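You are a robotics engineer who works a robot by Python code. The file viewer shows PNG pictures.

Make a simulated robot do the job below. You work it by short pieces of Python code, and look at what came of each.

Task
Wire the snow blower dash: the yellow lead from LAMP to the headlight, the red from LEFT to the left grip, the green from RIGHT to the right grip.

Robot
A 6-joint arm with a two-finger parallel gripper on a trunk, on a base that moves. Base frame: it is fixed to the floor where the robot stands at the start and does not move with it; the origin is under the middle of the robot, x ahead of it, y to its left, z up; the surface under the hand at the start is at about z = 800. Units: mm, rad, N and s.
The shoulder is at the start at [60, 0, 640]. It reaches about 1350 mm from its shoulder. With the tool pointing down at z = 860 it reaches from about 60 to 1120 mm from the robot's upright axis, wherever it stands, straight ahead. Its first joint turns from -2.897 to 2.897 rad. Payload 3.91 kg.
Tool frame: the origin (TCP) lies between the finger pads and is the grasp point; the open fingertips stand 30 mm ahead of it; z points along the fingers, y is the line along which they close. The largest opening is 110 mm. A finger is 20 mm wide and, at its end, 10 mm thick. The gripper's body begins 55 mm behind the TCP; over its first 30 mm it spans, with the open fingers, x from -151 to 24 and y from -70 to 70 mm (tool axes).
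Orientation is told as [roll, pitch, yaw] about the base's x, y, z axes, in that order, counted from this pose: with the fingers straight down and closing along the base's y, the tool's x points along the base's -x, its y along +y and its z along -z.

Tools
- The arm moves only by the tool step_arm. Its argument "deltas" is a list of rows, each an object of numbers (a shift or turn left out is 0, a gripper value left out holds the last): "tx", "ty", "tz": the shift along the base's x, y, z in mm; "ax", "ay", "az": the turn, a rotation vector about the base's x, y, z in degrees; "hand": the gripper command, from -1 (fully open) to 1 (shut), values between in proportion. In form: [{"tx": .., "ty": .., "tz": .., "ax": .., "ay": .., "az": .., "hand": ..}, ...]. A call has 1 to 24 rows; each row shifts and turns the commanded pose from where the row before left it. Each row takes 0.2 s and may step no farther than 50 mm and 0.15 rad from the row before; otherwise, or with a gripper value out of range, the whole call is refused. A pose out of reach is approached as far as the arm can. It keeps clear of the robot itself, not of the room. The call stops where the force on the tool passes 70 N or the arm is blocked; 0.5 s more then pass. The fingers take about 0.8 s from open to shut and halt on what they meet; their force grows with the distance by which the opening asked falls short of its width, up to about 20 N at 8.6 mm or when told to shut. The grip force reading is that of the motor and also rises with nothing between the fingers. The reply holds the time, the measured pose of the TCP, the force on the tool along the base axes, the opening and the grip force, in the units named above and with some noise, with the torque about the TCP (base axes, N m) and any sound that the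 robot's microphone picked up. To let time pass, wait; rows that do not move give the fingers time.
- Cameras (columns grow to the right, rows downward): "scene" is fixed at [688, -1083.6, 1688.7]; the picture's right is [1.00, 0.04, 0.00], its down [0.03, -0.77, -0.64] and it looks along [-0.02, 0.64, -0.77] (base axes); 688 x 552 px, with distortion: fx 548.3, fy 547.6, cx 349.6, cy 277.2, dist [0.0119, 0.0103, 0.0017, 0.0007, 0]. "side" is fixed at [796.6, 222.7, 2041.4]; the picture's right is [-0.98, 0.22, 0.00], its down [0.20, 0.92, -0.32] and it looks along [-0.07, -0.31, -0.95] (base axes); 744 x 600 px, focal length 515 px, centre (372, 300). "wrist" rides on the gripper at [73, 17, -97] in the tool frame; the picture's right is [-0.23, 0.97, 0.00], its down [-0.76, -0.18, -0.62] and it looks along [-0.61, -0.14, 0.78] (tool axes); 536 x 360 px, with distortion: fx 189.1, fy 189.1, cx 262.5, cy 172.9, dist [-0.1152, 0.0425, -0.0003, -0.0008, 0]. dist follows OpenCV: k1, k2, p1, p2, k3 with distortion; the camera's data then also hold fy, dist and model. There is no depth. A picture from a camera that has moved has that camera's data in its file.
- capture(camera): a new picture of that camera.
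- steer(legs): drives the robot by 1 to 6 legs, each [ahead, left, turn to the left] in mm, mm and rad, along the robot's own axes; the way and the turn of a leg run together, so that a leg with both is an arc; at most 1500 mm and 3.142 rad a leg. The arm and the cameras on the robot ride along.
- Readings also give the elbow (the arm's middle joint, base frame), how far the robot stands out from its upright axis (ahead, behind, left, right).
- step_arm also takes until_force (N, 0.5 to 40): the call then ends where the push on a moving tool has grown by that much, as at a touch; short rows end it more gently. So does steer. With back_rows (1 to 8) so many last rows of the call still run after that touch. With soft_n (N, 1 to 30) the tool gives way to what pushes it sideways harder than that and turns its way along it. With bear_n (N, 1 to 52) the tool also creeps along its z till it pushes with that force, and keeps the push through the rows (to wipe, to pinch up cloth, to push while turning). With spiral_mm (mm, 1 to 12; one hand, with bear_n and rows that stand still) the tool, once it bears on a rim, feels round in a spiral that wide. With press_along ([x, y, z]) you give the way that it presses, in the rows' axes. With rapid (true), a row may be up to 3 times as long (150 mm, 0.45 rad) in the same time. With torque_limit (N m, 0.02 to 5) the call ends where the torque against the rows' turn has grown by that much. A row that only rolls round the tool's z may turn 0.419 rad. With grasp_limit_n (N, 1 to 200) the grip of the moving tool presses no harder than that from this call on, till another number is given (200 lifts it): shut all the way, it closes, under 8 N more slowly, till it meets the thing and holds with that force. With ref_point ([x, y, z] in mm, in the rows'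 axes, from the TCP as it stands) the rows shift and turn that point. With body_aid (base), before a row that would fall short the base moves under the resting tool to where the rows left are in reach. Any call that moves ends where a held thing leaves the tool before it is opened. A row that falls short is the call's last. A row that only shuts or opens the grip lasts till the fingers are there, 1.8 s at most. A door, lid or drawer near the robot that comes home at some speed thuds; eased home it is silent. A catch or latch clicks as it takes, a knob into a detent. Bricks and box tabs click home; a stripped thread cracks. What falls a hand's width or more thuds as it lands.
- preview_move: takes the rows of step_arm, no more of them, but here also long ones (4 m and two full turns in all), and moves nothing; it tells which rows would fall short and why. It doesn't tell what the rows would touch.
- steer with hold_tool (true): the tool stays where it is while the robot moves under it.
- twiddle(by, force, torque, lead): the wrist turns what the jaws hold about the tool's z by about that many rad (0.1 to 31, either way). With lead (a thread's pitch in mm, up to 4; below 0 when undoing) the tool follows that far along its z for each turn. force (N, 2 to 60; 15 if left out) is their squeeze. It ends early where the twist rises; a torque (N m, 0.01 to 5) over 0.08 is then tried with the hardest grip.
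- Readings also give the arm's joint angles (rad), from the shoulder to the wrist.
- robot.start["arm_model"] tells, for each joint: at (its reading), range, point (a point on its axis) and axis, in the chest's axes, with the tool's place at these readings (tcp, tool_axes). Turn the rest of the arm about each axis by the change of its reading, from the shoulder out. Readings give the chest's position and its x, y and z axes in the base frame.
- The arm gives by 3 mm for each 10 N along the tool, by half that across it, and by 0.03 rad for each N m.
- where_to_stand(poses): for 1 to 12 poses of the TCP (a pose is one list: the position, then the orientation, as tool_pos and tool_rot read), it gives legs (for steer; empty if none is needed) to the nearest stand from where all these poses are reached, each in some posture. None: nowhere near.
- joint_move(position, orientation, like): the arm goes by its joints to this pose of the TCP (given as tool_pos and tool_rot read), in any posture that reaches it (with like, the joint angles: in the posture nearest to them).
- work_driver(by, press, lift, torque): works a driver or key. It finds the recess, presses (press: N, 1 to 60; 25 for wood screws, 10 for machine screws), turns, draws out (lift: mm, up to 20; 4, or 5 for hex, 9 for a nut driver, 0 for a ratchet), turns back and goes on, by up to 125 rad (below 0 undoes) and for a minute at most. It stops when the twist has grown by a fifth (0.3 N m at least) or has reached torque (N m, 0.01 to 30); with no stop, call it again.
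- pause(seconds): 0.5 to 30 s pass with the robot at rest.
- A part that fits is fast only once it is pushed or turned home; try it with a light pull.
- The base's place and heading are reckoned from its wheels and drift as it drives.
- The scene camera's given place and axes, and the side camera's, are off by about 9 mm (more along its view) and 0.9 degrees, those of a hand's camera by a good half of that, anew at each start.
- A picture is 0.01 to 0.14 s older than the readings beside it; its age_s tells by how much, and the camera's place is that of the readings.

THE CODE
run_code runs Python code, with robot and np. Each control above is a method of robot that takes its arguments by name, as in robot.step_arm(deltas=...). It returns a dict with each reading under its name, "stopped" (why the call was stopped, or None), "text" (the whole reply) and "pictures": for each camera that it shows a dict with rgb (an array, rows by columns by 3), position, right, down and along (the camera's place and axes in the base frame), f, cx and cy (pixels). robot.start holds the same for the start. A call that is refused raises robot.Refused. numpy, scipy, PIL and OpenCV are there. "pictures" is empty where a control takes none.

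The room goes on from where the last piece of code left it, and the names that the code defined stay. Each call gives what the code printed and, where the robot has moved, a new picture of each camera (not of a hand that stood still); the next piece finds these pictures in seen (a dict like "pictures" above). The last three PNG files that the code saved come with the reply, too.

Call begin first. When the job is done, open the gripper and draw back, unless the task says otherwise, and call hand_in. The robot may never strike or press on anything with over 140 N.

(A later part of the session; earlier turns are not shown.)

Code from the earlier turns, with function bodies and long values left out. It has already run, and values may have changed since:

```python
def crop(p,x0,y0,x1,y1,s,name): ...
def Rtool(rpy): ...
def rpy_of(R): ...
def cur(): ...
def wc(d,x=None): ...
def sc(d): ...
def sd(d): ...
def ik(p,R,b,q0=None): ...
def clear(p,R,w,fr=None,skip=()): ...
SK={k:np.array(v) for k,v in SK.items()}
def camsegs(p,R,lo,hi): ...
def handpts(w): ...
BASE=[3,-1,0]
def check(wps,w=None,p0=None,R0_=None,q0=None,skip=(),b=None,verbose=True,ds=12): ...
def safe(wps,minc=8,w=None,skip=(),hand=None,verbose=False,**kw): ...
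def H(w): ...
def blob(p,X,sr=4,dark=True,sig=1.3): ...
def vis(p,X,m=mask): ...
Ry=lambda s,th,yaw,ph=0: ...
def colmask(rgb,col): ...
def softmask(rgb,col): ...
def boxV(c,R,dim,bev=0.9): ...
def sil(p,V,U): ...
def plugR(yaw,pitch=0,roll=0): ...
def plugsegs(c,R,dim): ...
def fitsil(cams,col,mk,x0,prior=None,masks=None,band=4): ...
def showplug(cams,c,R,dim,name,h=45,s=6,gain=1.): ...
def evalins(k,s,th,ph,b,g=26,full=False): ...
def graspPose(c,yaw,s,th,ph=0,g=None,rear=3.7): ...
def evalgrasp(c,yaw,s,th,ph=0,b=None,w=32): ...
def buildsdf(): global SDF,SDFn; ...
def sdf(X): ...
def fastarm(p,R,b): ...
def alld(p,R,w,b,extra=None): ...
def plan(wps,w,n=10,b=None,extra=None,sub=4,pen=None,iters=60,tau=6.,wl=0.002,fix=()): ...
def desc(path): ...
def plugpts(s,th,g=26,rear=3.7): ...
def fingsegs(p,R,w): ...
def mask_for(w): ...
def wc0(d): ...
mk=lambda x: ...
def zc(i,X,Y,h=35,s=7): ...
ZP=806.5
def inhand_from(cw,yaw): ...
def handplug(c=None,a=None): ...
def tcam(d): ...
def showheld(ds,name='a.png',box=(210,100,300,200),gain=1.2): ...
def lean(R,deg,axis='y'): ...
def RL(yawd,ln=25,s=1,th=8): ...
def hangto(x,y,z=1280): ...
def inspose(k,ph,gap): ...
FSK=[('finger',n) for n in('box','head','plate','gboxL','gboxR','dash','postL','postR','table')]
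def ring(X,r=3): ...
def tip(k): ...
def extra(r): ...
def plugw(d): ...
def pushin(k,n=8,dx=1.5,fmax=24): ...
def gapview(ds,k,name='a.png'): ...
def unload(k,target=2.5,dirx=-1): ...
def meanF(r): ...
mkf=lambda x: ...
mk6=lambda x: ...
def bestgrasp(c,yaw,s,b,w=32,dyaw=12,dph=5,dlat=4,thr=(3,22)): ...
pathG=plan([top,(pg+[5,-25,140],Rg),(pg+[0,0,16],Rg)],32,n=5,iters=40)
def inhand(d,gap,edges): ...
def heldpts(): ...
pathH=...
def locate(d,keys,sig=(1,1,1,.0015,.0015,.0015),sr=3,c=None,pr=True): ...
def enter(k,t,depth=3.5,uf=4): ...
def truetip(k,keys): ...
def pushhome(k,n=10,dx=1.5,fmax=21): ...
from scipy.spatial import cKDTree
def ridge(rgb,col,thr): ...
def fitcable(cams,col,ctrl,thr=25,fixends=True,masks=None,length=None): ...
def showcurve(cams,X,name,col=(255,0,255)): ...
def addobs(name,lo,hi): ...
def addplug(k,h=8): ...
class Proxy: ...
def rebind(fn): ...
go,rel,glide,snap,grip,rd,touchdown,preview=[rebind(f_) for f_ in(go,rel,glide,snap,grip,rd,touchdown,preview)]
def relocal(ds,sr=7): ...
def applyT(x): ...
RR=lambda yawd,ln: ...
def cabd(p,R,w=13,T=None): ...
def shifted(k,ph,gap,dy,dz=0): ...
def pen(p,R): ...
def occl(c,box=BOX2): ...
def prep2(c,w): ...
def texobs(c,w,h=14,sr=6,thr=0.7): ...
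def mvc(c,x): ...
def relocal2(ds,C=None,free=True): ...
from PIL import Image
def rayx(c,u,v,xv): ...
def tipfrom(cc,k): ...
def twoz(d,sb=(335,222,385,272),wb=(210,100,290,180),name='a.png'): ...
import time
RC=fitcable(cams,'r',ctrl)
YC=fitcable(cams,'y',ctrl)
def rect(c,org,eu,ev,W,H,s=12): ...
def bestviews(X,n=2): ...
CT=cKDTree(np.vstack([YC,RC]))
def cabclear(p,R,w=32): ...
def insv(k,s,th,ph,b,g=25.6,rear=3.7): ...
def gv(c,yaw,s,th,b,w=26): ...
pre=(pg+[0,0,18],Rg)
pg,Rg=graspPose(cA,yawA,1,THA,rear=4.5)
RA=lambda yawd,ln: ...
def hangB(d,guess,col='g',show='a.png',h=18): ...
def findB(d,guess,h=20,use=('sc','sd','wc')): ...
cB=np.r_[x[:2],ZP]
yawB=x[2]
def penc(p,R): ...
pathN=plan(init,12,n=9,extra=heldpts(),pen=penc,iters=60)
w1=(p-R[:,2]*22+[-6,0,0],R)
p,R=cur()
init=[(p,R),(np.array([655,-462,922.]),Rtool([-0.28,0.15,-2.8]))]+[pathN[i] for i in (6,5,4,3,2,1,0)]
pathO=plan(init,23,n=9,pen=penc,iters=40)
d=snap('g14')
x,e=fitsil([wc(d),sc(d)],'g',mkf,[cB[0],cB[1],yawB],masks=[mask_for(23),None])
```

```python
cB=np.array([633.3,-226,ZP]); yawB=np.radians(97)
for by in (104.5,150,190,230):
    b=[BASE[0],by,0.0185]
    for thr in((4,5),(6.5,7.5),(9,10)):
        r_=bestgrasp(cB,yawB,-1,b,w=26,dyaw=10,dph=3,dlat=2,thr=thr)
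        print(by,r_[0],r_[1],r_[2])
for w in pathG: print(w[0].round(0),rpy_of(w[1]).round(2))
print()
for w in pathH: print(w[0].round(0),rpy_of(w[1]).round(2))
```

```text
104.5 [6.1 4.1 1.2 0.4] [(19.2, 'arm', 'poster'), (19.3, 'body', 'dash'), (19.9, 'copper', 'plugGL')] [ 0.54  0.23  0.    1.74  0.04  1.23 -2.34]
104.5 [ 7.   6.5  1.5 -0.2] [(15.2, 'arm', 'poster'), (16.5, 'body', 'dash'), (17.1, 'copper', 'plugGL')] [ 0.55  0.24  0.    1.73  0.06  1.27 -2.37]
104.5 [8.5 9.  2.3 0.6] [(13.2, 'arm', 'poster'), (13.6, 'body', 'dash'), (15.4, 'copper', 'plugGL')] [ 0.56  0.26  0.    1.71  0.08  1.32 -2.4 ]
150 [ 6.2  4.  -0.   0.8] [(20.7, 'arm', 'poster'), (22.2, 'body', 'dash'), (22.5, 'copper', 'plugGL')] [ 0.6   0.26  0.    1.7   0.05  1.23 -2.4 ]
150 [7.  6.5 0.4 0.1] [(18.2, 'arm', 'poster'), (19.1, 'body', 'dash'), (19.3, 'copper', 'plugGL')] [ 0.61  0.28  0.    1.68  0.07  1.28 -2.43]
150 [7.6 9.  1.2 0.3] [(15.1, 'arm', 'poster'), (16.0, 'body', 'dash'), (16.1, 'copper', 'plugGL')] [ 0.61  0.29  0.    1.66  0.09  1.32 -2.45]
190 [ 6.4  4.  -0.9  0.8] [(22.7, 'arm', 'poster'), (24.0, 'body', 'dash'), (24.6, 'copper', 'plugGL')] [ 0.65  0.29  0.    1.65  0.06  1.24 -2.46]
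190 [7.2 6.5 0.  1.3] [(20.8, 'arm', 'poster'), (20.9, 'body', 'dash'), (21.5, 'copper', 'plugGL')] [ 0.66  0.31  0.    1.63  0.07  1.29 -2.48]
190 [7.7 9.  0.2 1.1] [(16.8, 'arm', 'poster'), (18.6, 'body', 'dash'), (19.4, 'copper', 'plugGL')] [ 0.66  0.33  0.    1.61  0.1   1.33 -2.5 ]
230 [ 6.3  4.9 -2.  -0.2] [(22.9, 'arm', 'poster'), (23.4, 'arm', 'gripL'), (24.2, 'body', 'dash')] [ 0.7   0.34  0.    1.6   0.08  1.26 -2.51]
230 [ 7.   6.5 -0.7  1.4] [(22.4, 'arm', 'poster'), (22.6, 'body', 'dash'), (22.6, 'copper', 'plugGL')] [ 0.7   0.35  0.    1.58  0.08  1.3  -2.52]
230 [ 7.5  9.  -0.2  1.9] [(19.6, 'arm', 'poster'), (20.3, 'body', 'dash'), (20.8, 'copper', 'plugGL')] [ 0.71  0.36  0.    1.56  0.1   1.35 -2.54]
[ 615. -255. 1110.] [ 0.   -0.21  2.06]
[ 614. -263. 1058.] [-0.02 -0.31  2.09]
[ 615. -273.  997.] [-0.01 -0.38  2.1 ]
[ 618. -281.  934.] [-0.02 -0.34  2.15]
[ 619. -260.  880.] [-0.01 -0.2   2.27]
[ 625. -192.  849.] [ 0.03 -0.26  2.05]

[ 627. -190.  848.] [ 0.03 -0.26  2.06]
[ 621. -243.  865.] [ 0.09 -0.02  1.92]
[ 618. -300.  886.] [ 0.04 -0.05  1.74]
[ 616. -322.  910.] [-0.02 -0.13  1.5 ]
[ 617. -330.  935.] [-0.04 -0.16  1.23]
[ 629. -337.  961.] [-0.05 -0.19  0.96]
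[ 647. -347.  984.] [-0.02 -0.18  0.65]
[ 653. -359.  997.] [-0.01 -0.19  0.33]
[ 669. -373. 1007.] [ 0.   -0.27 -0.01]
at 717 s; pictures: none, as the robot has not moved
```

```python
cams=[sc(d),sd(d),wc(d)]
ctrl=[SK['RIGHT']-[34.5,0,0],(620,-432,868),(580,-420,865),(545,-425,845),(540,-410,810),(555,-350,805),(585,-295,815),(620,-268,806),(636,-247,806)]
GC=fitcable(cams,'g',ctrl); print(GC[::8].round(0)); showcurve(cams,GC,'a.png')
CT=cKDTree(np.vstack([YC,RC,GC[:66]]))
def penall(p,R):
    X=handpts(24)[0][::2]@R.T+p; dd=CT.query(X)[0].min()-2.3
    return 0.6*np.exp(min((6-dd)/5,3))
THB=6; DYAW=np.radians(6.5); PHB=1.3
pg,Rg=graspPose(cB,yawB+DYAW,-1,THB,PHB,rear=4.5)
pre=(pg+[0,0,14],Rg)
init=[(np.array([615,-275,1110.]),Rtool([0,-0.15,1.95])),(np.array([615,-290,1000.]),Rtool([0,-0.3,2.0])),(np.array([620,-292,930.]),Rtool([0,-0.25,2.05])),(np.array([625,-265,880.]),Rtool([0,-0.12,2.0])),pre]
pathP=plan(init,26,n=8,pen=penall,iters=60)
print(check(pathP[1:]+[(pg,Rg)],w=26,p0=pathP[0][0],R0_=pathP[0][1],q0=[0.6,0.2,0,1.3,0.1,1.7,-2.5],skip=[('finger','table')]))
for w in pathP+[(pg,Rg)]: print(w[0].round(0),rpy_of(w[1]).round(2),'cab',round(cabclear(*w,26),1))
```

```text
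scipy/optimize/_numdiff.py:686: RuntimeWarning: invalid value encountered in subtract
  df = [f_eval - f0 for f_eval in f_evals]
Traceback (most recent call last):
  File "code152", line 4, in <module>
    GC=fitcable(cams,'g',ctrl); print(GC[::8].round(0)); showcurve(cams,GC,'a.png')
  File "code69", line 22, in fitcable
    for fs in(10,4,1.5): x=least_squares(f,x,args=(fs,),diff_step=1e-4,max_nfev=40).x
                           ~~~~~~~~~~~~~^^^^^^^^^^^^^^^^^^^^^^^^^^^^^^^^^^^^^^^^^^^
ValueError: Residuals are not finite in the initial point.
at 717 s; pictures: none, as the robot has not moved
```

```python
for thr in (25,15,10): print(thr,[len(ridge(c['rgb'],'g',thr)) for c in cams])
```

```text
25 [114, 0, 103]
15 [202, 34, 229]
10 [248, 132, 266]
at 717 s; pictures: none, as the robot has not moved
```

```python
GC=fitcable(cams,'g',ctrl,thr=12); print(GC[::8].round(0)); showcurve(cams,GC,'a.png')
CT=cKDTree(np.vstack([YC,RC,GC[:66]]))
def penall(p,R):
    X=handpts(24)[0][::2]@R.T+p; dd=CT.query(X)[0].min()-2.3
    return 0.6*np.exp(min((6-dd)/5,3))
THB=6; DYAW=np.radians(6.5); PHB=1.3
pg,Rg=graspPose(cB,yawB+DYAW,-1,THB,PHB,rear=4.5)
pre=(pg+[0,0,14],Rg)
init=[(np.array([615,-275,1110.]),Rtool([0,-0.15,1.95])),(np.array([615,-290,1000.]),Rtool([0,-0.3,2.0])),(np.array([620,-292,930.]),Rtool([0,-0.25,2.05])),(np.array([625,-265,880.]),Rtool([0,-0.12,2.0])),pre]
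pathP=plan(init,26,n=8,pen=penall,iters=60)
print(check(pathP[1:]+[(pg,Rg)],w=26,p0=pathP[0][0],R0_=pathP[0][1],q0=[0.6,0.2,0,1.3,0.1,1.7,-2.5],skip=[('finger','table')]))
for w in pathP+[(pg,Rg)]: print(w[0].round(0),rpy_of(w[1]).round(2),'cab',round(cabclear(*w,26),1))
```

```text
length 371.0
[[ 658. -428.  869.]
 [ 621. -428.  869.]
 [ 586. -423.  874.]
 [ 551. -429.  864.]
 [ 536. -425.  834.]
 [ 546. -392.  806.]
 [ 553. -356.  808.]
 [ 565. -321.  815.]
 [ 589. -293.  812.]
 [ 618. -269.  806.]]
leg 0 [ 615. -283. 1074.] (82.3, 'finger', 'poster', np.float64(1.0)) q [ 0.64  0.24  0.    1.29  0.1   1.76 -2.55]
leg 1 [ 615. -293. 1039.] (59.8, 'body', 'poster', np.float64(1.0)) q [ 0.65  0.25  0.    1.35  0.11  1.71 -2.56]
leg 2 [ 614. -303. 1006.] (42.5, 'copper', 'poster', np.float64(1.0)) q [ 0.66  0.26  0.    1.39  0.11  1.67 -2.57]
leg 3 [ 612. -311.  971.] (34.1, 'copper', 'gripL', np.float64(0.67)) q [ 0.67  0.26  0.    1.45  0.08  1.6  -2.58]
leg 4 [ 609. -312.  933.] (34.4, 'finger', 'plugLEFT', np.float64(1.0)) q [ 0.66  0.25  0.    1.53  0.05  1.5  -2.58]
leg 5 [ 609. -302.  896.] (24.0, 'finger', 'plugLEFT', np.float64(1.0)) q [ 0.63  0.23  0.    1.62 -0.01  1.36 -2.57]
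leg 6 [ 619. -264.  875.] (23.6, 'copper', 'gripL', np.float64(0.25)) q [ 0.56  0.21  0.    1.69 -0.07  1.3  -2.42]
leg 7 [ 636. -233.  846.] (17.4, 'body', 'dash', np.float64(1.0)) q [ 0.55  0.23  0.    1.71  0.06  1.29 -2.36]
leg 8 [ 636. -233.  832.] (15.1, 'arm', 'poster', np.float64(1.0)) q [ 0.55  0.24  0.    1.73  0.06  1.26 -2.36]
(15.1, 'arm', 'poster', np.float64(1.0))
[ 615. -275. 1110.] [-0.   -0.15  1.95] cab 146.0
[ 615. -283. 1074.] [-0.01 -0.17  1.95] cab 118.8
[ 615. -293. 1039.] [-0.01 -0.2   1.94] cab 95.7
[ 614. -303. 1006.] [ 0.   -0.21  1.93] cab 78.3
[ 612. -311.  971.] [ 0.02 -0.19  1.93] cab 60.5
[ 609. -312.  933.] [ 0.03 -0.14  1.93] cab 37.5
[ 609. -302.  896.] [ 0.04 -0.06  1.95] cab 17.1
[ 619. -264.  875.] [0.08 0.01 1.9 ] cab 31.6
[ 636. -233.  846.] [ 0.02 -0.1   1.8 ] cab 6.3
[ 636. -233.  832.] [ 0.02 -0.1   1.8 ] cab 5.4
at 717 s; pictures: a.png
```

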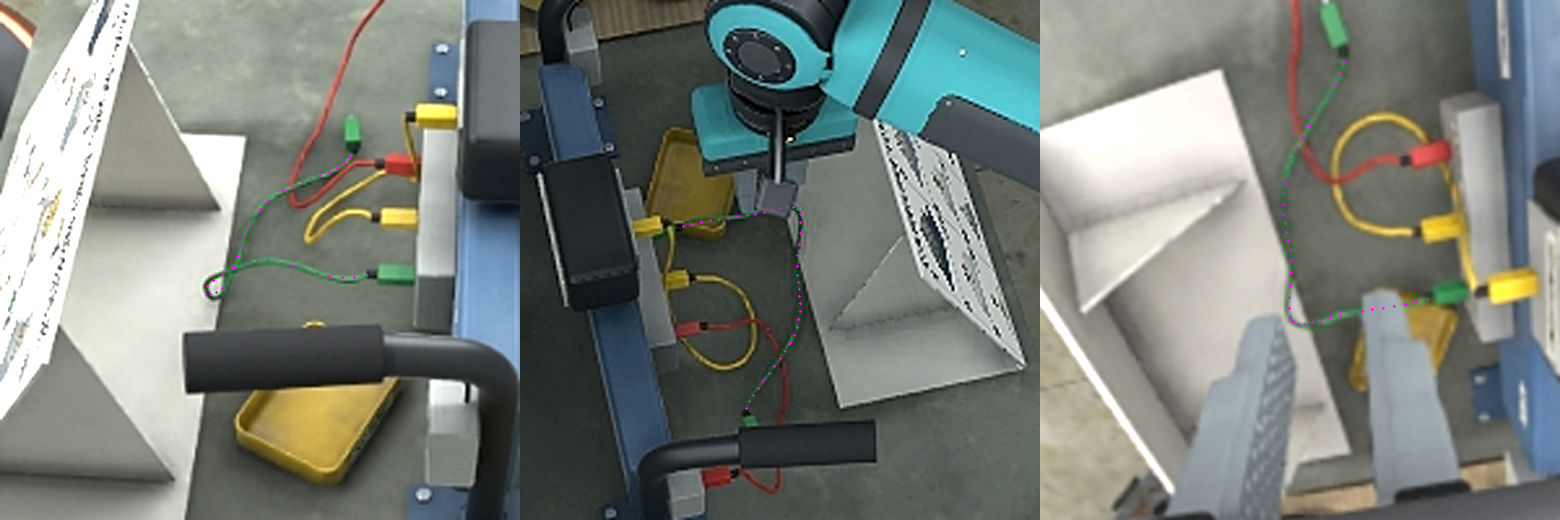

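```python
t_=np.radians(THB); HC=np.array([-4.5,0,25.2]); HA=np.array([-np.cos(t_),0,np.sin(t_)])
E=inspose('GR',-49,6); print(E[0],rpy_of(E[1]))
init=[pathP[4],(np.array([622,-335,990.]),Rtool([0,-0.2,1.2])),(np.array([645,-380,1020.]),Rtool([0,-0.2,0.4])),(np.array([655,-470,1020.]),Rtool([-0.2,-0.15,0.0])),(np.array([660,-530,980.]),Rtool([-0.65,-0.1,0.0])),E]
t0=time.time()
pathQ=plan(init,12,n=10,extra=heldpts(),pen=penc,iters=70); print(time.time()-t0)
print(check(pathQ[1:],w=12,p0=pathQ[0][0],R0_=pathQ[0][1],q0=[0.67,0.26,0,1.45,0.08,1.6,-2.58],skip=FSK))
for w in pathQ:
    tl=w[0]+w[1]@(HC-HA*21); print(w[0].round(0),rpy_of(w[1]).round(2),'to RIGHT',np.linalg.norm(tl-SK['RIGHT']+[34.5,0,0]).round(0),'plug clr',sdf(heldpts()@w[1].T+w[0]).min().round(1))
```

```text
[ 667.345 -582.935  947.82 ] [-0.858 -0.069  0.074]
80.46960186958313
leg 0 [ 612. -340.  979.] (36.5, 'body', 'plate', np.float64(0.25)) q [ 0.7   0.26  0.    1.43  0.09  1.54 -2.4 ]
leg 1 [ 615. -369.  987.] (41.8, 'finger', 'plugHEAD', np.float64(1.0)) q [ 0.73  0.27  0.    1.4   0.09  1.48 -2.22]
leg 2 [ 620. -399.  996.] (37.2, 'finger', 'plugHEAD', np.float64(0.75)) q [ 0.75  0.28  0.    1.37  0.08  1.43 -2.04]
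leg 3 [ 627. -428. 1005.] (41.1, 'finger', 'plugHEAD', np.float64(0.25)) q [ 0.77  0.3   0.    1.33  0.07  1.36 -1.85]
leg 4 [ 633. -458. 1013.] (45.5, 'cam', 'poster', np.float64(1.0)) q [ 0.79  0.31  0.    1.3   0.05  1.3  -1.65]
leg 5 [ 640. -487. 1018.] (42.5, 'copper', 'head', np.float64(0.75)) q [ 0.79  0.33  0.    1.28 -0.    1.22 -1.44]
leg 6 [ 646. -515. 1019.] (39.8, 'cam', 'poster', np.float64(1.0)) q [ 0.79  0.34  0.    1.27 -0.08  1.13 -1.2 ]
leg 7 [ 651. -543. 1010.] (32.0, 'copper', 'head', np.float64(0.8)) q [ 0.78  0.36  0.    1.28 -0.24  1.04 -0.92]
leg 8 [ 646. -564.  984.] (29.8, 'cam', 'poster', np.float64(0.75)) q [ 0.76  0.36  0.    1.36 -0.51  0.91 -0.61]
leg 9 [ 667. -583.  948.] (8.6, 'copper', 'dash', np.float64(1.0)) q [ 0.74  0.4   0.    1.42 -0.79  0.78 -0.34]
(8.6, 'copper', 'dash', np.float64(1.0))
[ 612. -311.  971.] [ 0.02 -0.19  1.93] to RIGHT 137.0 plug clr 70.0
[ 612. -340.  979.] [-0.01 -0.12  1.71] to RIGHT 122.0 plug clr 60.7
[ 615. -369.  987.] [-0.04 -0.08  1.51] to RIGHT 112.0 plug clr 55.7
[ 620. -399.  996.] [-0.1  -0.05  1.3 ] to RIGHT 111.0 plug clr 44.6
[ 627. -428. 1005.] [-0.16 -0.03  1.09] to RIGHT 119.0 plug clr 41.8
[ 633. -458. 1013.] [-0.23 -0.03  0.88] to RIGHT 133.0 plug clr 60.3
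[ 640. -487. 1018.] [-0.31 -0.04  0.67] to RIGHT 149.0 plug clr 65.2
[ 646. -515. 1019.] [-0.4  -0.06  0.46] to RIGHT 165.0 plug clr 60.3
[ 651. -543. 1010.] [-0.51 -0.08  0.25] to RIGHT 177.0 plug clr 39.1
[ 646. -564.  984.] [-0.69 -0.06  0.1 ] to RIGHT 182.0 plug clr 27.2
[ 667. -583.  948.] [-0.86 -0.07  0.07] to RIGHT 184.0 plug clr 5.7
at 717 s; pictures: none, as the robot has not moved
```

```python
for th in (4,6,8):
  t_=np.radians(th); HC=np.array([-4.5,0,25.2]); HA=np.array([-np.cos(t_),0,np.sin(t_)])
  for ph in (-42,-44,-46,-48,-50):
    o=[]
    for gap,w in((4,12),(-3,12),(-10,20)):
        W=inspose('GR',ph,gap); q,ok,fr=ik(*W,BASE,np.array([0.74,0.4,0,1.42,-0.79,0.78,-0.34])); o.append(clear(*W,w,fr,skip=FSK)[0])
    print(th,ph,o)
X,nm=handpts(12); m=nm=='copper'; print(X[m].min(0),X[m].max(0)); m=nm=='body'; print(X[m].min(0),X[m].max(0)); m=nm=='cam'; print(X[m].min(0),X[m].max(0))
```

```text
4 -42 [(6.3, 'body', 'tubeR'), (4.6, 'body', 'tubeR'), (3.0, 'body', 'tubeR')]
4 -44 [(9.7, 'body', 'tubeR'), (8.0, 'body', 'tubeR'), (6.4, 'body', 'tubeR')]
4 -46 [(12.3, 'copper', 'dash'), (11.5, 'body', 'tubeR'), (9.9, 'body', 'tubeR')]
4 -48 [(9.6, 'copper', 'dash'), (14.6, 'copper', 'dash'), (12.2, 'arm', 'head')]
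4 -50 [(7.2, 'copper', 'dash'), (12.8, 'arm', 'head'), (7.7, 'arm', 'head')]
6 -42 [(7.2, 'body', 'tubeR'), (5.5, 'body', 'tubeR'), (3.9, 'body', 'tubeR')]
6 -44 [(10.6, 'body', 'tubeR'), (8.9, 'body', 'tubeR'), (7.3, 'body', 'tubeR')]
6 -46 [(13.6, 'copper', 'dash'), (12.4, 'body', 'tubeR'), (10.8, 'body', 'tubeR')]
6 -48 [(10.5, 'copper', 'dash'), (13.8, 'copper', 'dash'), (14.2, 'body', 'tubeR')]
6 -50 [(7.4, 'copper', 'dash'), (11.6, 'copper', 'dash'), (13.2, 'arm', 'head')]
8 -42 [(8.0, 'body', 'gripR'), (6.4, 'body', 'tubeR'), (4.7, 'body', 'tubeR')]
8 -44 [(11.3, 'body', 'gripR'), (9.8, 'body', 'tubeR'), (8.2, 'body', 'tubeR')]
8 -46 [(14.7, 'body', 'gripR'), (13.3, 'body', 'tubeR'), (11.6, 'body', 'tubeR')]
8 -48 [(12.4, 'copper', 'dash'), (13.8, 'copper', 'dash'), (15.1, 'body', 'tubeR')]
8 -50 [(9.1, 'copper', 'dash'), (10.9, 'copper', 'dash'), (15.9, 'copper', 'dash')]
[-152.  -39. -142.] [-30.  39. -53.]
[ -46.  -60. -170.] [ 36.  60. -55.]
[  30.    1. -136.] [ 99.843  33.882 -91.88 ]
at 717 s; pictures: none, as the robot has not moved
```

```python
grip(26)
wps=[(np.array([620,-290,1150.]),Rtool([0,-0.05,-0.5])),(np.array([620,-280,1150.]),Rtool([0,-0.1,0.8])),(np.array([615,-275,1140.]),Rtool([0,-0.15,1.9]))]
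r=safe(wps,step=15,astep=0.1,verbose=True)
r=safe(pathP[0:5],step=10,astep=0.04)
d=snap('g15'); o=relocal2([d],free=True)
x,e=fitsil([o[1][0]],'g',mkf,[cB[0],cB[1],yawB],masks=[mask_for(26)]); print(x[:2],np.degrees(x[2]),e)
```

```text
t 717.9 pos [616.07, -301.95, 1140.5] rot [-0.002, 0.002, -1.5995] F [0.1, 0.0, 0.3] T [0.02, 0.01, -0.01] w 26.1 gf 0.0 stop None {}
leg 0 [ 620. -290. 1150.] (100.5, 'finger', 'poster', np.float64(0.11)) q [ 0.61  0.21  0.    1.19  0.    1.7  -0.1 ]
leg 1 [ 620. -280. 1150.] (109.4, 'finger', 'poster', np.float64(1.0)) q [ 0.63  0.21  0.    1.19  0.1   1.73 -1.39]
leg 2 [ 615. -275. 1140.] (97.0, 'finger', 'poster', np.float64(1.0)) q [ 0.63  0.24  0.    1.16  0.09  1.86 -2.49]
min clearance (97.0, 'finger', 'poster', np.float64(1.0))
t 727.1 pos [615.01, -273.24, 1141.9] rot [0.001, -0.153, 1.9015] F [-0.4, 0.6, 0.3] T [-0.02, -0.03, 0.01] w 26.1 gf 0.1 stop None {}
min clearance (34.1, 'copper', 'gripL', np.float64(0.67))
t 733.3 pos [614.19, -311.13, 971.2] rot [0.023, -0.191, 1.9275] F [-0.3, 0.3, 0.1] T [-0.01, 0.0, 0.03] w 26.1 gf 0.1 stop None {}
n [9] shift [-0.108 -0.283  1.449] med px 0.18296165230408687
[[-0.002 -0.004  0.216  0.178  0.053  0.023]]
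[ 633.679 -221.362] 99.00683412376002 0.1314064745906878
at 734 s; pictures: scene, wrist, side
```

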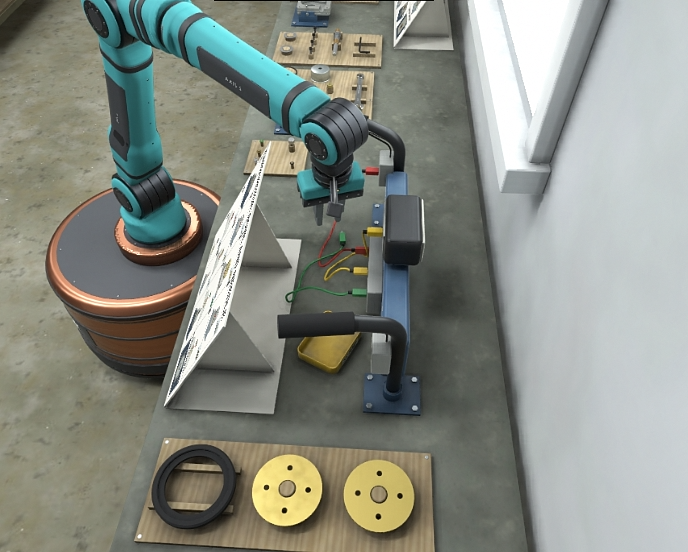

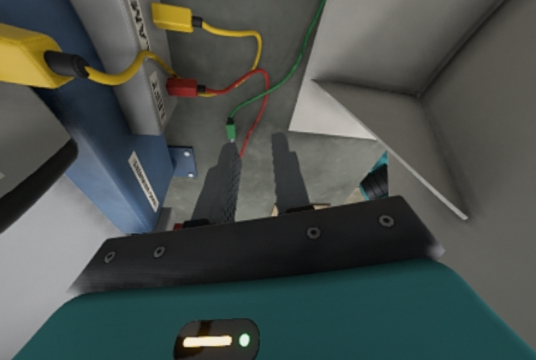

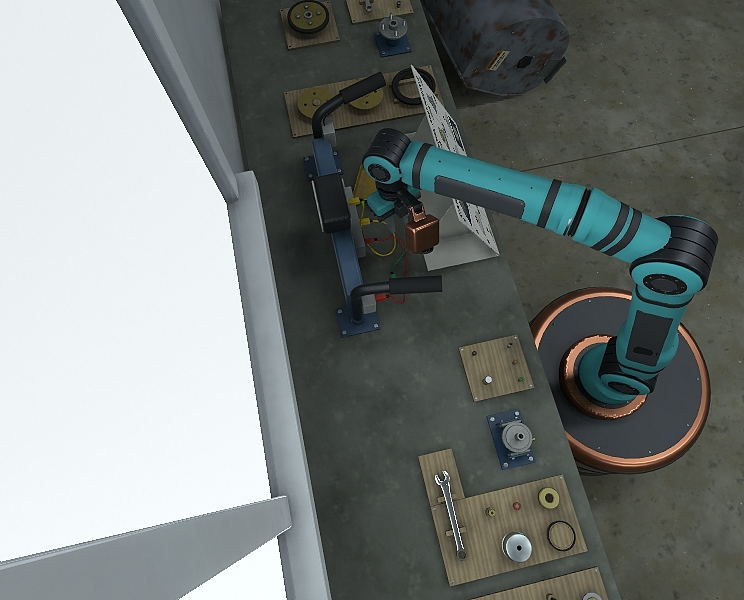

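```python
r=safe(pathP[5:8],step=6,astep=0.03)
d=snap('g16')
x,e=fitsil([wc(d)],'g',mkf,[cB[0],cB[1]+2,yawB],masks=[mask_for(26)]); print(x[:2],np.degrees(x[2]),e)
crop(wc(d),170,70,350,220,6,'a.png')
```

```text
min clearance (23.6, 'copper', 'gripL', np.float64(0.25))
t 739.6 pos [618.28, -264.77, 874.1] rot [0.083, 0.007, 1.9005] F [1.2, -0.3, -0.3] T [0.02, 0.0, -0.03] w 26.1 gf 0.1 stop None {}
[ 648.399 -192.295] 37.3452924919519 nan
at 740 s; pictures: scene, wrist, side, a.png
```

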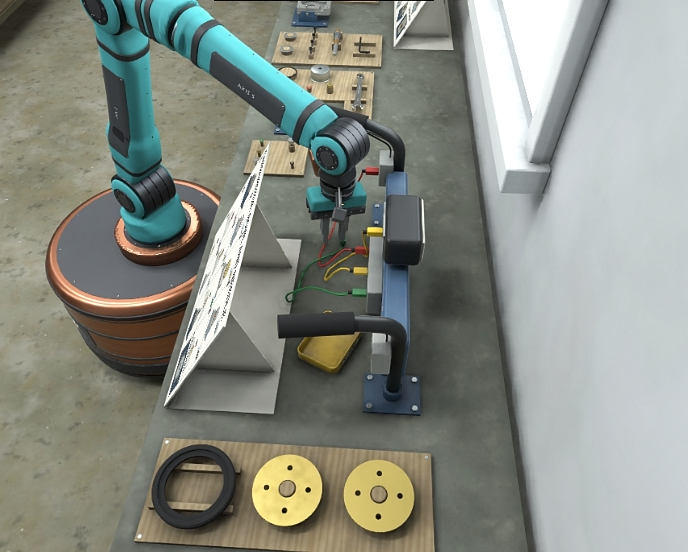

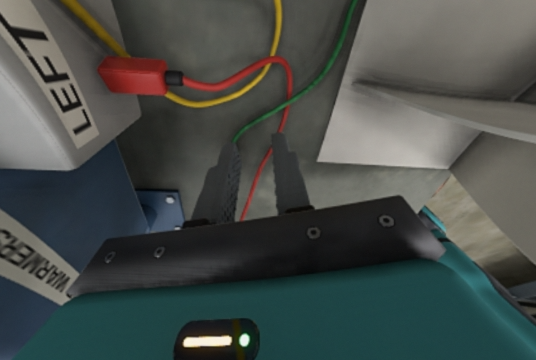

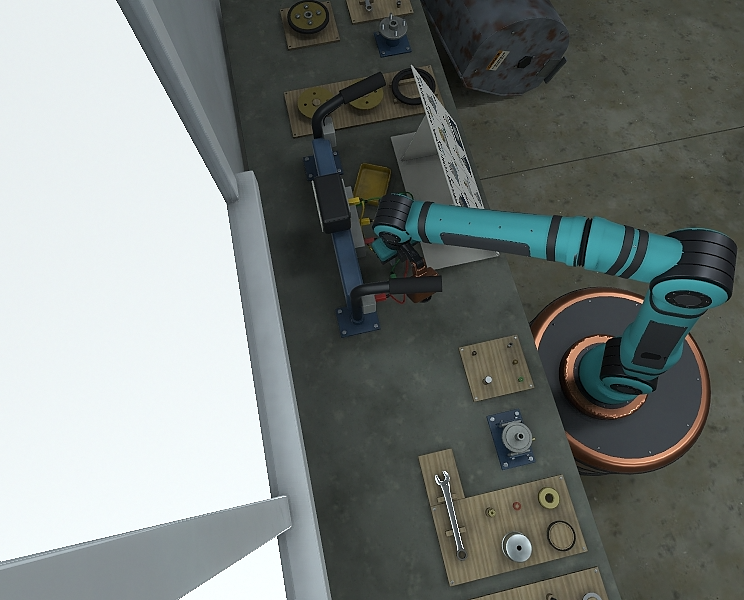

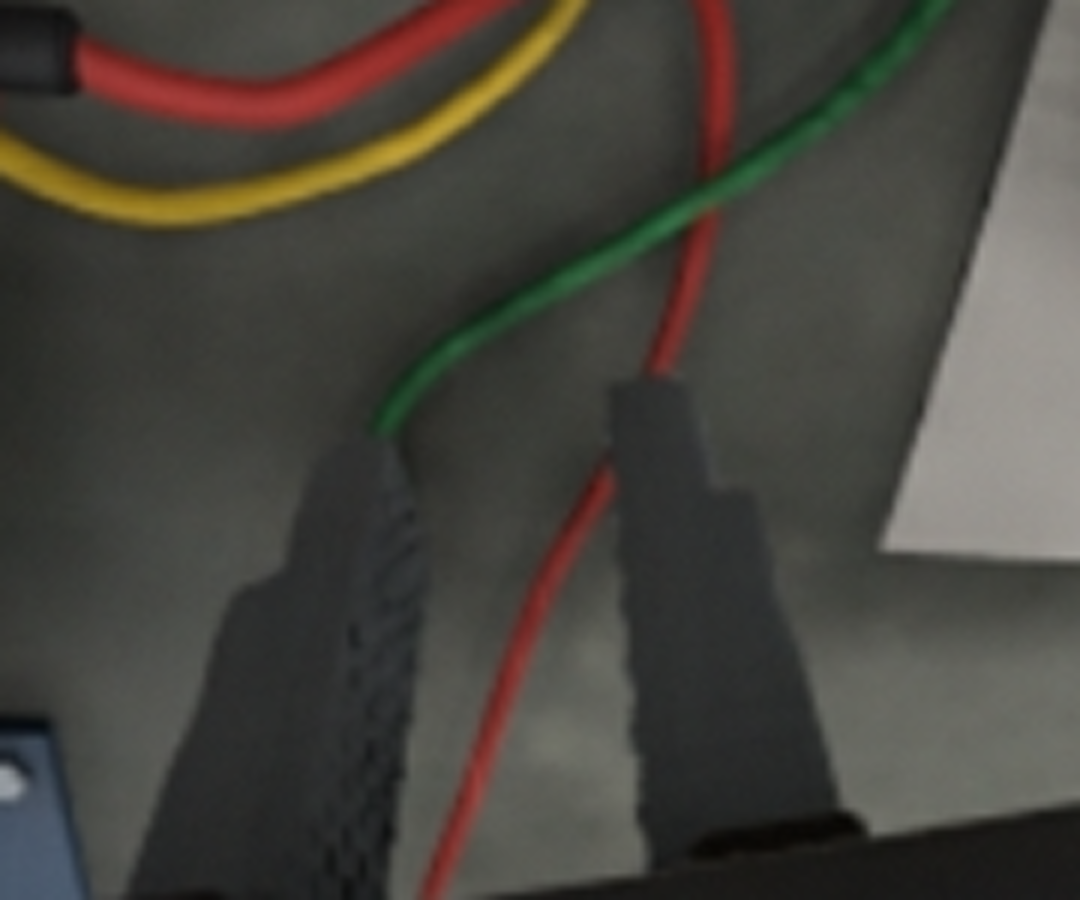

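```python
cB=np.array([633.4,-224,ZP]); yawB=np.radians(97.5); THB=6.5
pg,Rg=graspPose(cB,yawB+np.radians(6),-1,THB,PHB,rear=4.5)
print(check([(pg+[0,0,14],Rg)],skip=[('finger','table')]))
glide(pg+[0,0,14],Rg)
d=snap('g17')
x,e=fitsil([wc(d)],'g',mkf,[cB[0],cB[1],yawB],masks=[mask_for(26)]); print(x[:2],np.degrees(x[2]),e)
showplug([wc(d)],*mkf(x),'a.png',h=50,s=9,gain=2.0)
```

```text
leg 0 [ 636. -231.  846.] (17.0, 'body', 'dash', np.float64(1.0)) q [ 0.55  0.23  0.    1.71  0.07  1.29 -2.36]
(17.0, 'body', 'dash', np.float64(1.0))
t 743.0 pos [638.06, -231.53, 847.2] rot [0.026, -0.11, 1.7985] F [-0.8, 0.5, 0.2] T [0.0, -0.01, 0.02] w 26.1 gf 0.0 stop None {}
[ 634.238 -223.561] 96.12297468063798 0.26961709099445125
at 744 s; pictures: scene, wrist, side, a.png
```

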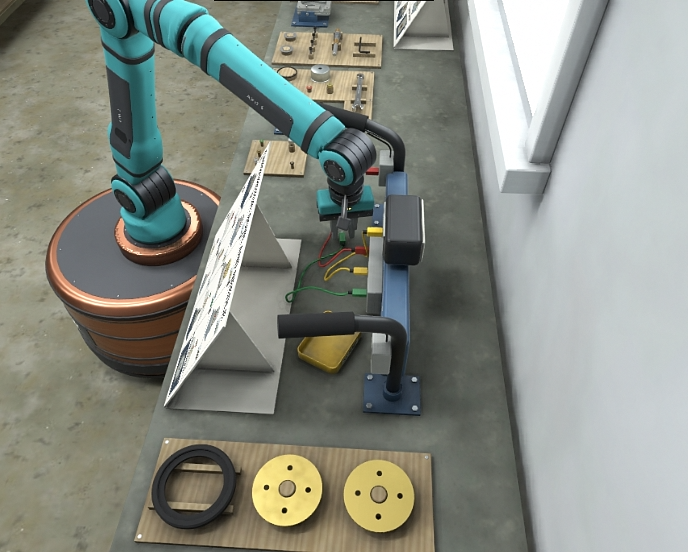

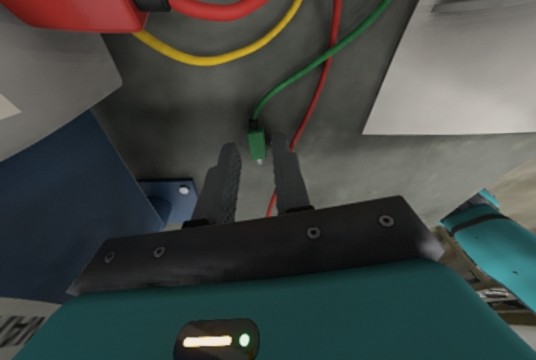

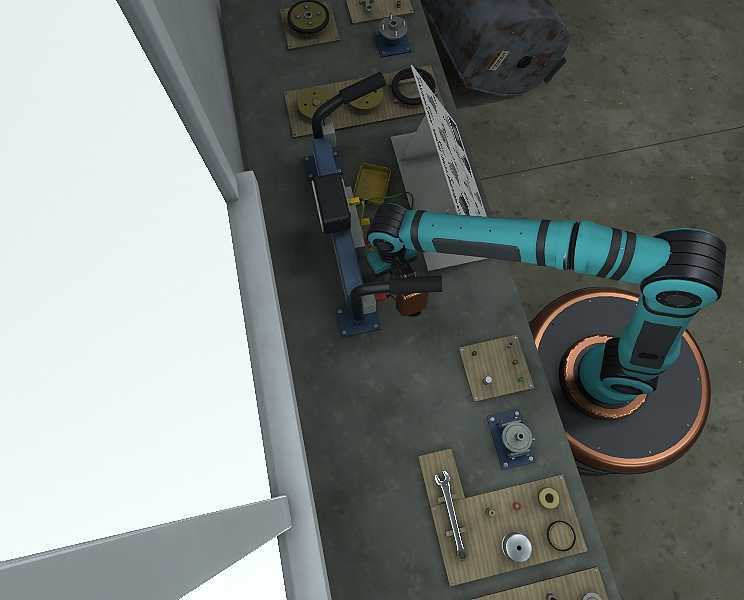

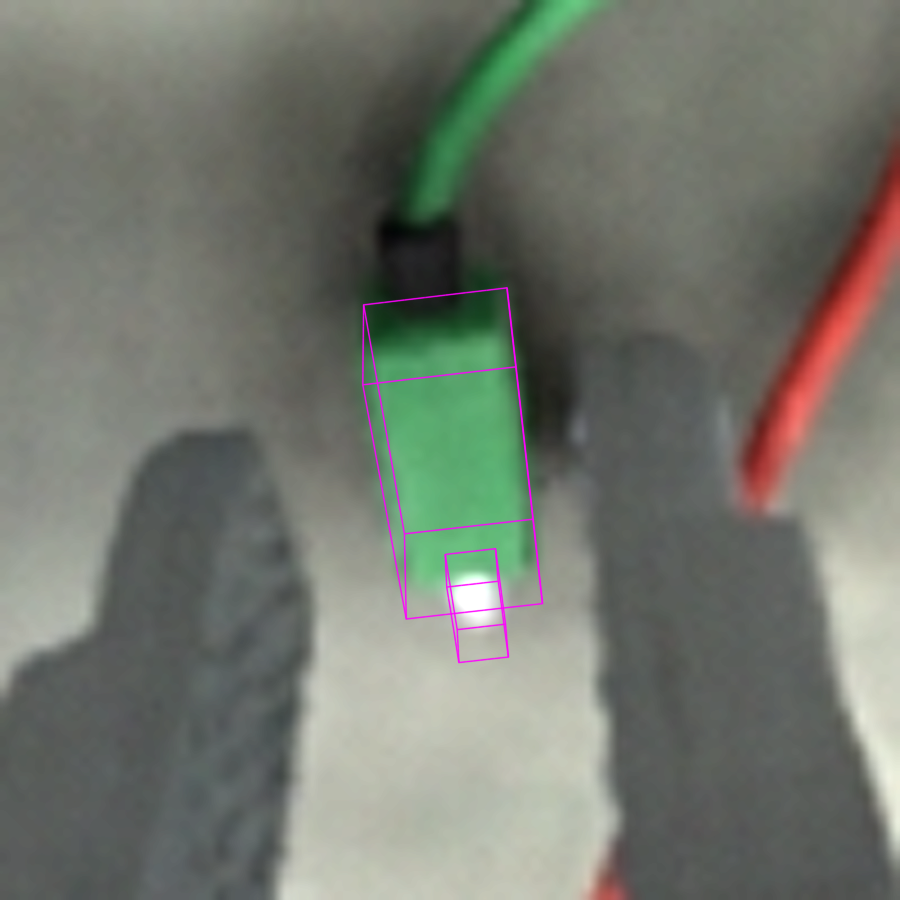

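```python
cB=np.array([634.3,-226.2,ZP]); yawB=np.radians(96.5)
pg,Rg=graspPose(cB,yawB+np.radians(6),-1,THB,PHB,rear=4.5)
print(check([(pg+[0,0,10],Rg),(pg,Rg)],skip=[('finger','table')]))
glide(pg+[0,0,10],Rg)
F=touchdown(pg,Rg)
rel(dz=0.3*max(F[2],0)+1,still=2)
dpre=snap('pre')
crop(wc(dpre),190,90,330,210,7,'b.png')
```

```text
leg 0 [ 636. -233.  842.] (14.3, 'copper', 'plugGL', np.float64(1.0)) q [ 0.55  0.24  0.    1.71  0.07  1.29 -2.34]
leg 1 [ 636. -233.  832.] (13.6, 'copper', 'plugGL', np.float64(1.0)) q [ 0.55  0.24  0.    1.73  0.07  1.27 -2.34]
(13.6, 'copper', 'plugGL', np.float64(1.0))
t 744.5 pos [635.36, -231.51, 842.6] rot [0.02, -0.111, 1.7935] F [-0.7, -0.1, 0.5] T [0.01, -0.03, -0.01] w 26.1 gf 0.1 stop None {}
touch True F [-0.32 -0.5   1.89] tip z 799.75 [ 635.44 -234.81  831.1 ]
t 748.7 pos [635.84, -234.01, 832.9] rot [0.019, -0.111, 1.7915] F [0.5, -0.5, 0.2] T [0.0, 0.0, 0.04] w 26.0 gf 0.0 stop None {}
at 749 s; pictures: scene, wrist, side, b.png
```

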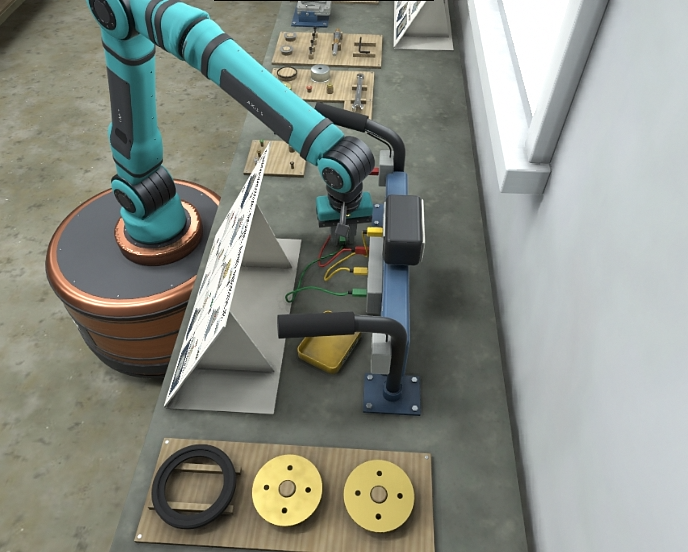

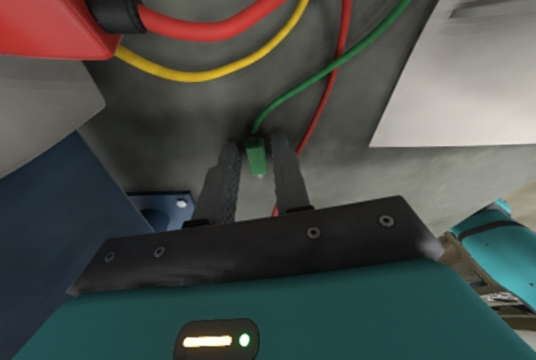

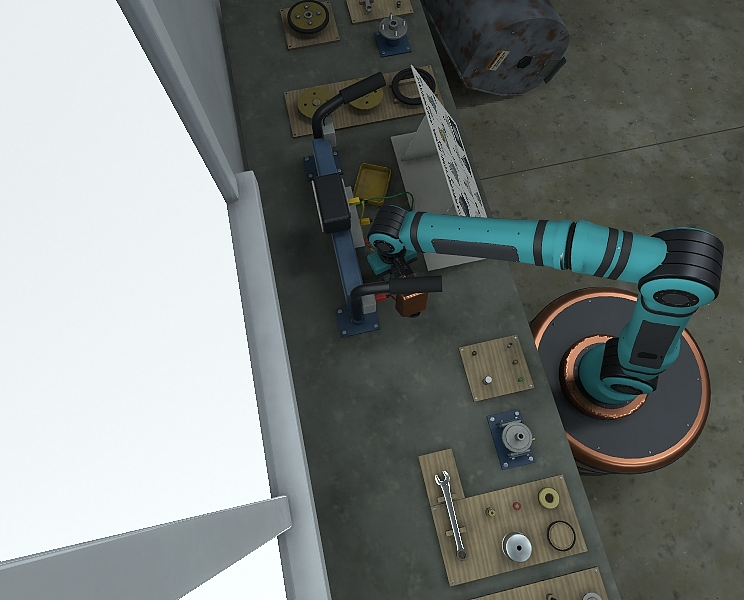

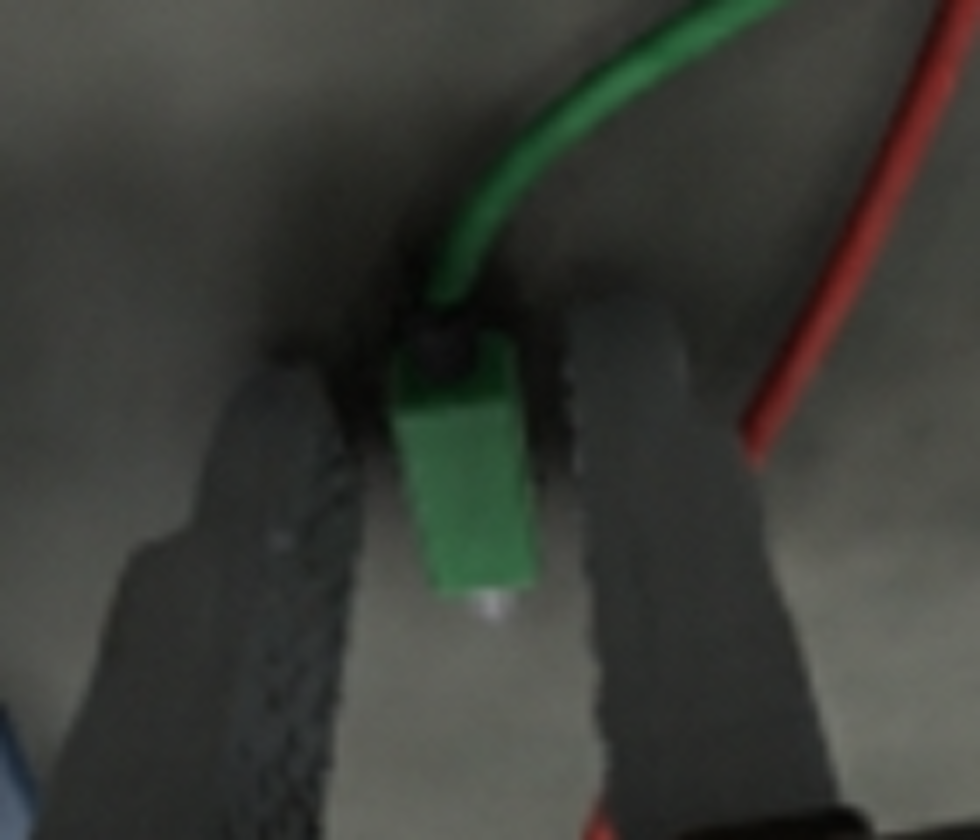

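```python
grip(0,n=7)
dG=snap('held'); dG['s']=-1
a=np.asarray(Image.fromarray(dpre['wrist']['rgb']).crop((220,115,290,195)).resize((700,800),Image.BICUBIC)).astype(float)*2.4
b=np.asarray(Image.fromarray(dG['wrist']['rgb']).crop((220,115,290,195)).resize((700,800),Image.BICUBIC)).astype(float)*2.4
Image.fromarray(np.clip(np.hstack([a,b]),0,255).astype(np.uint8)).save('a.png')
```

```text
t 751.0 pos [635.64, -234.01, 832.5] rot [0.019, -0.114, 1.7835] F [0.6, 0.2, 0.1] T [0.04, -0.03, 0.01] w 12.2 gf 20.2 stop None {}
at 752 s; pictures: scene, wrist, side, a.png
```

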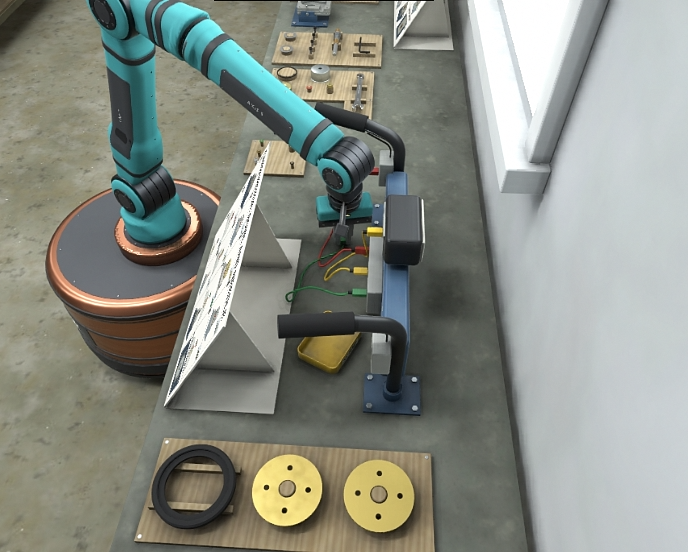

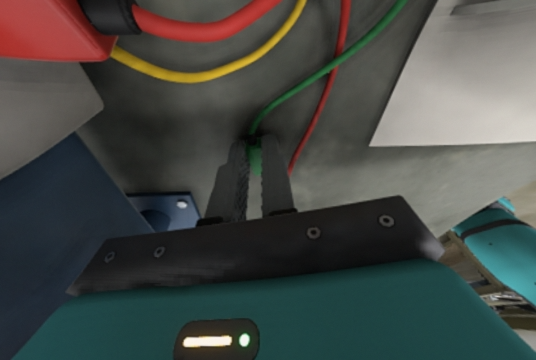

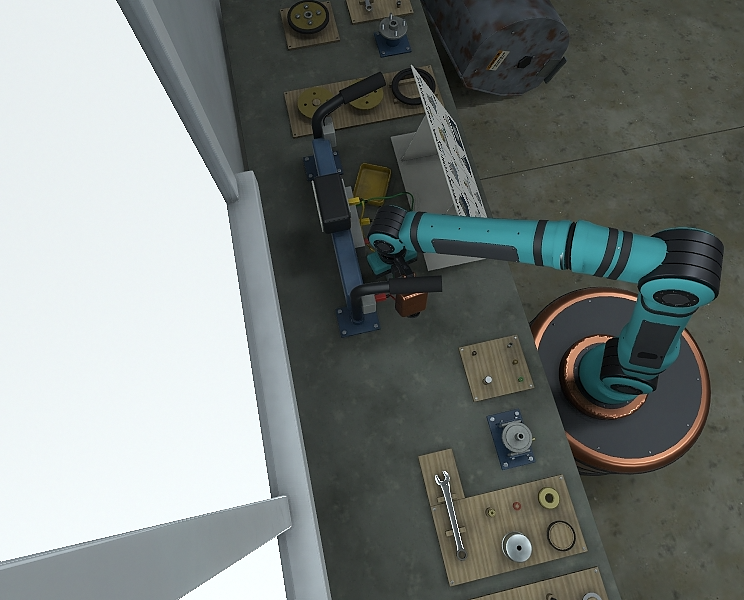

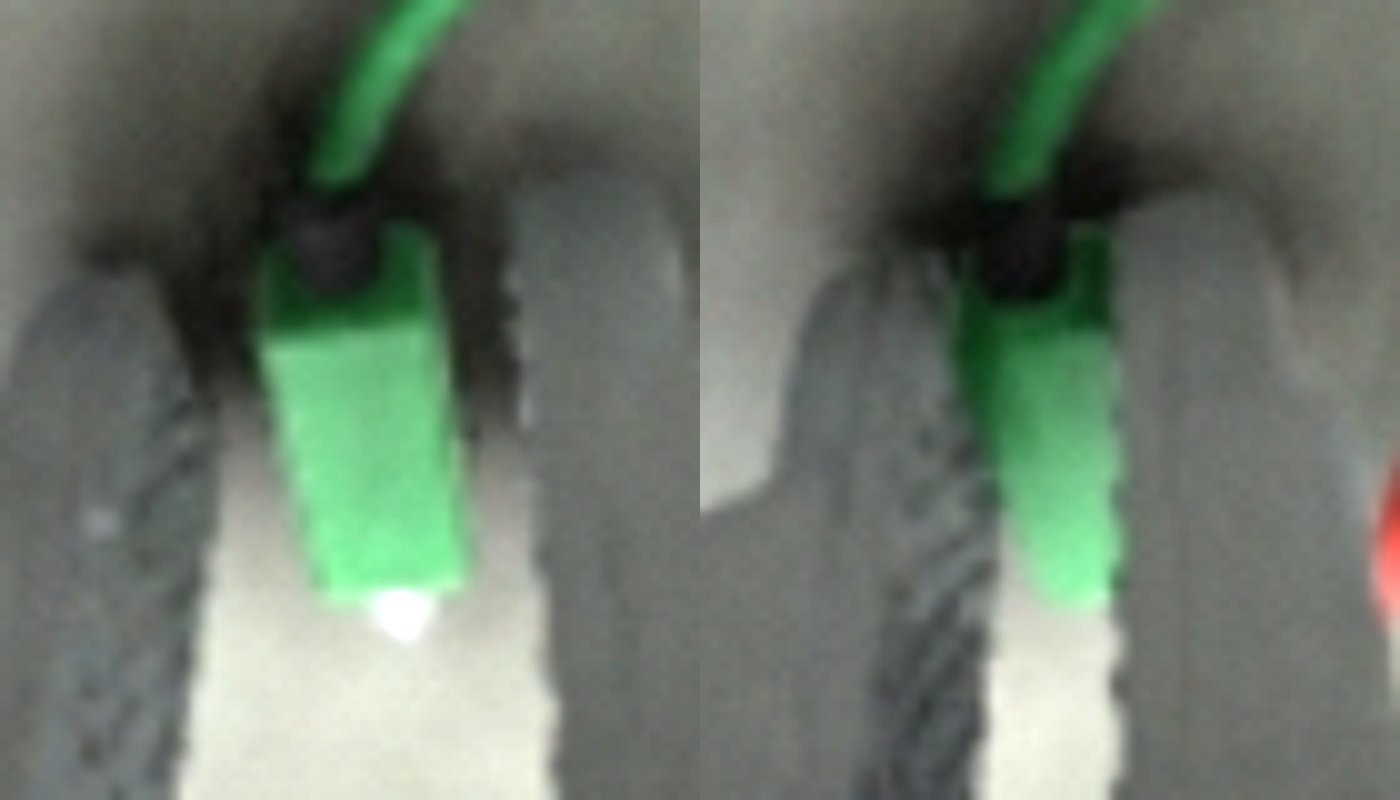

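```python
HC,HA=inhand(dG,1.2,[(255.5,148.0,-12.7),(256.5,175.3,12.8)]); print(HC,HA)
p,R=cur()
glide(p+[-1,-2,15],R)
print([round(cabd(*w,12,T=cKDTree(np.vstack([YC,RC]))),1) for w in pathP[4:8]])
r=safe([pathP[7],pathP[6],pathP[5],pathP[4]],step=6,astep=0.03)
d=snap('g18'); showheld([dG,d],gain=1.9)
```

```text
edge at y 2.1 along 7.79
edge at y -3.9 along 8.73
[-5.235 -0.    26.898] [-0.994 -0.     0.114]
t 752.9 pos [635.32, -236.41, 848.6] rot [0.019, -0.114, 1.7835] F [-0.6, -0.1, -0.2] T [-0.01, 0.01, -0.02] w 12.1 gf 19.7 stop None {}
[np.float64(60.5), np.float64(39.8), np.float64(12.3), np.float64(30.6)]
min clearance (20.3, 'arm', 'poster', np.float64(0.25))
t 760.5 pos [612.11, -309.01, 970.1] rot [0.015, -0.184, 1.9225] F [-0.3, 0.1, -0.8] T [0.06, 0.02, 0.0] w 12.1 gf 19.9 stop None {}
at 761 s; pictures: scene, wrist, side, a.png
```

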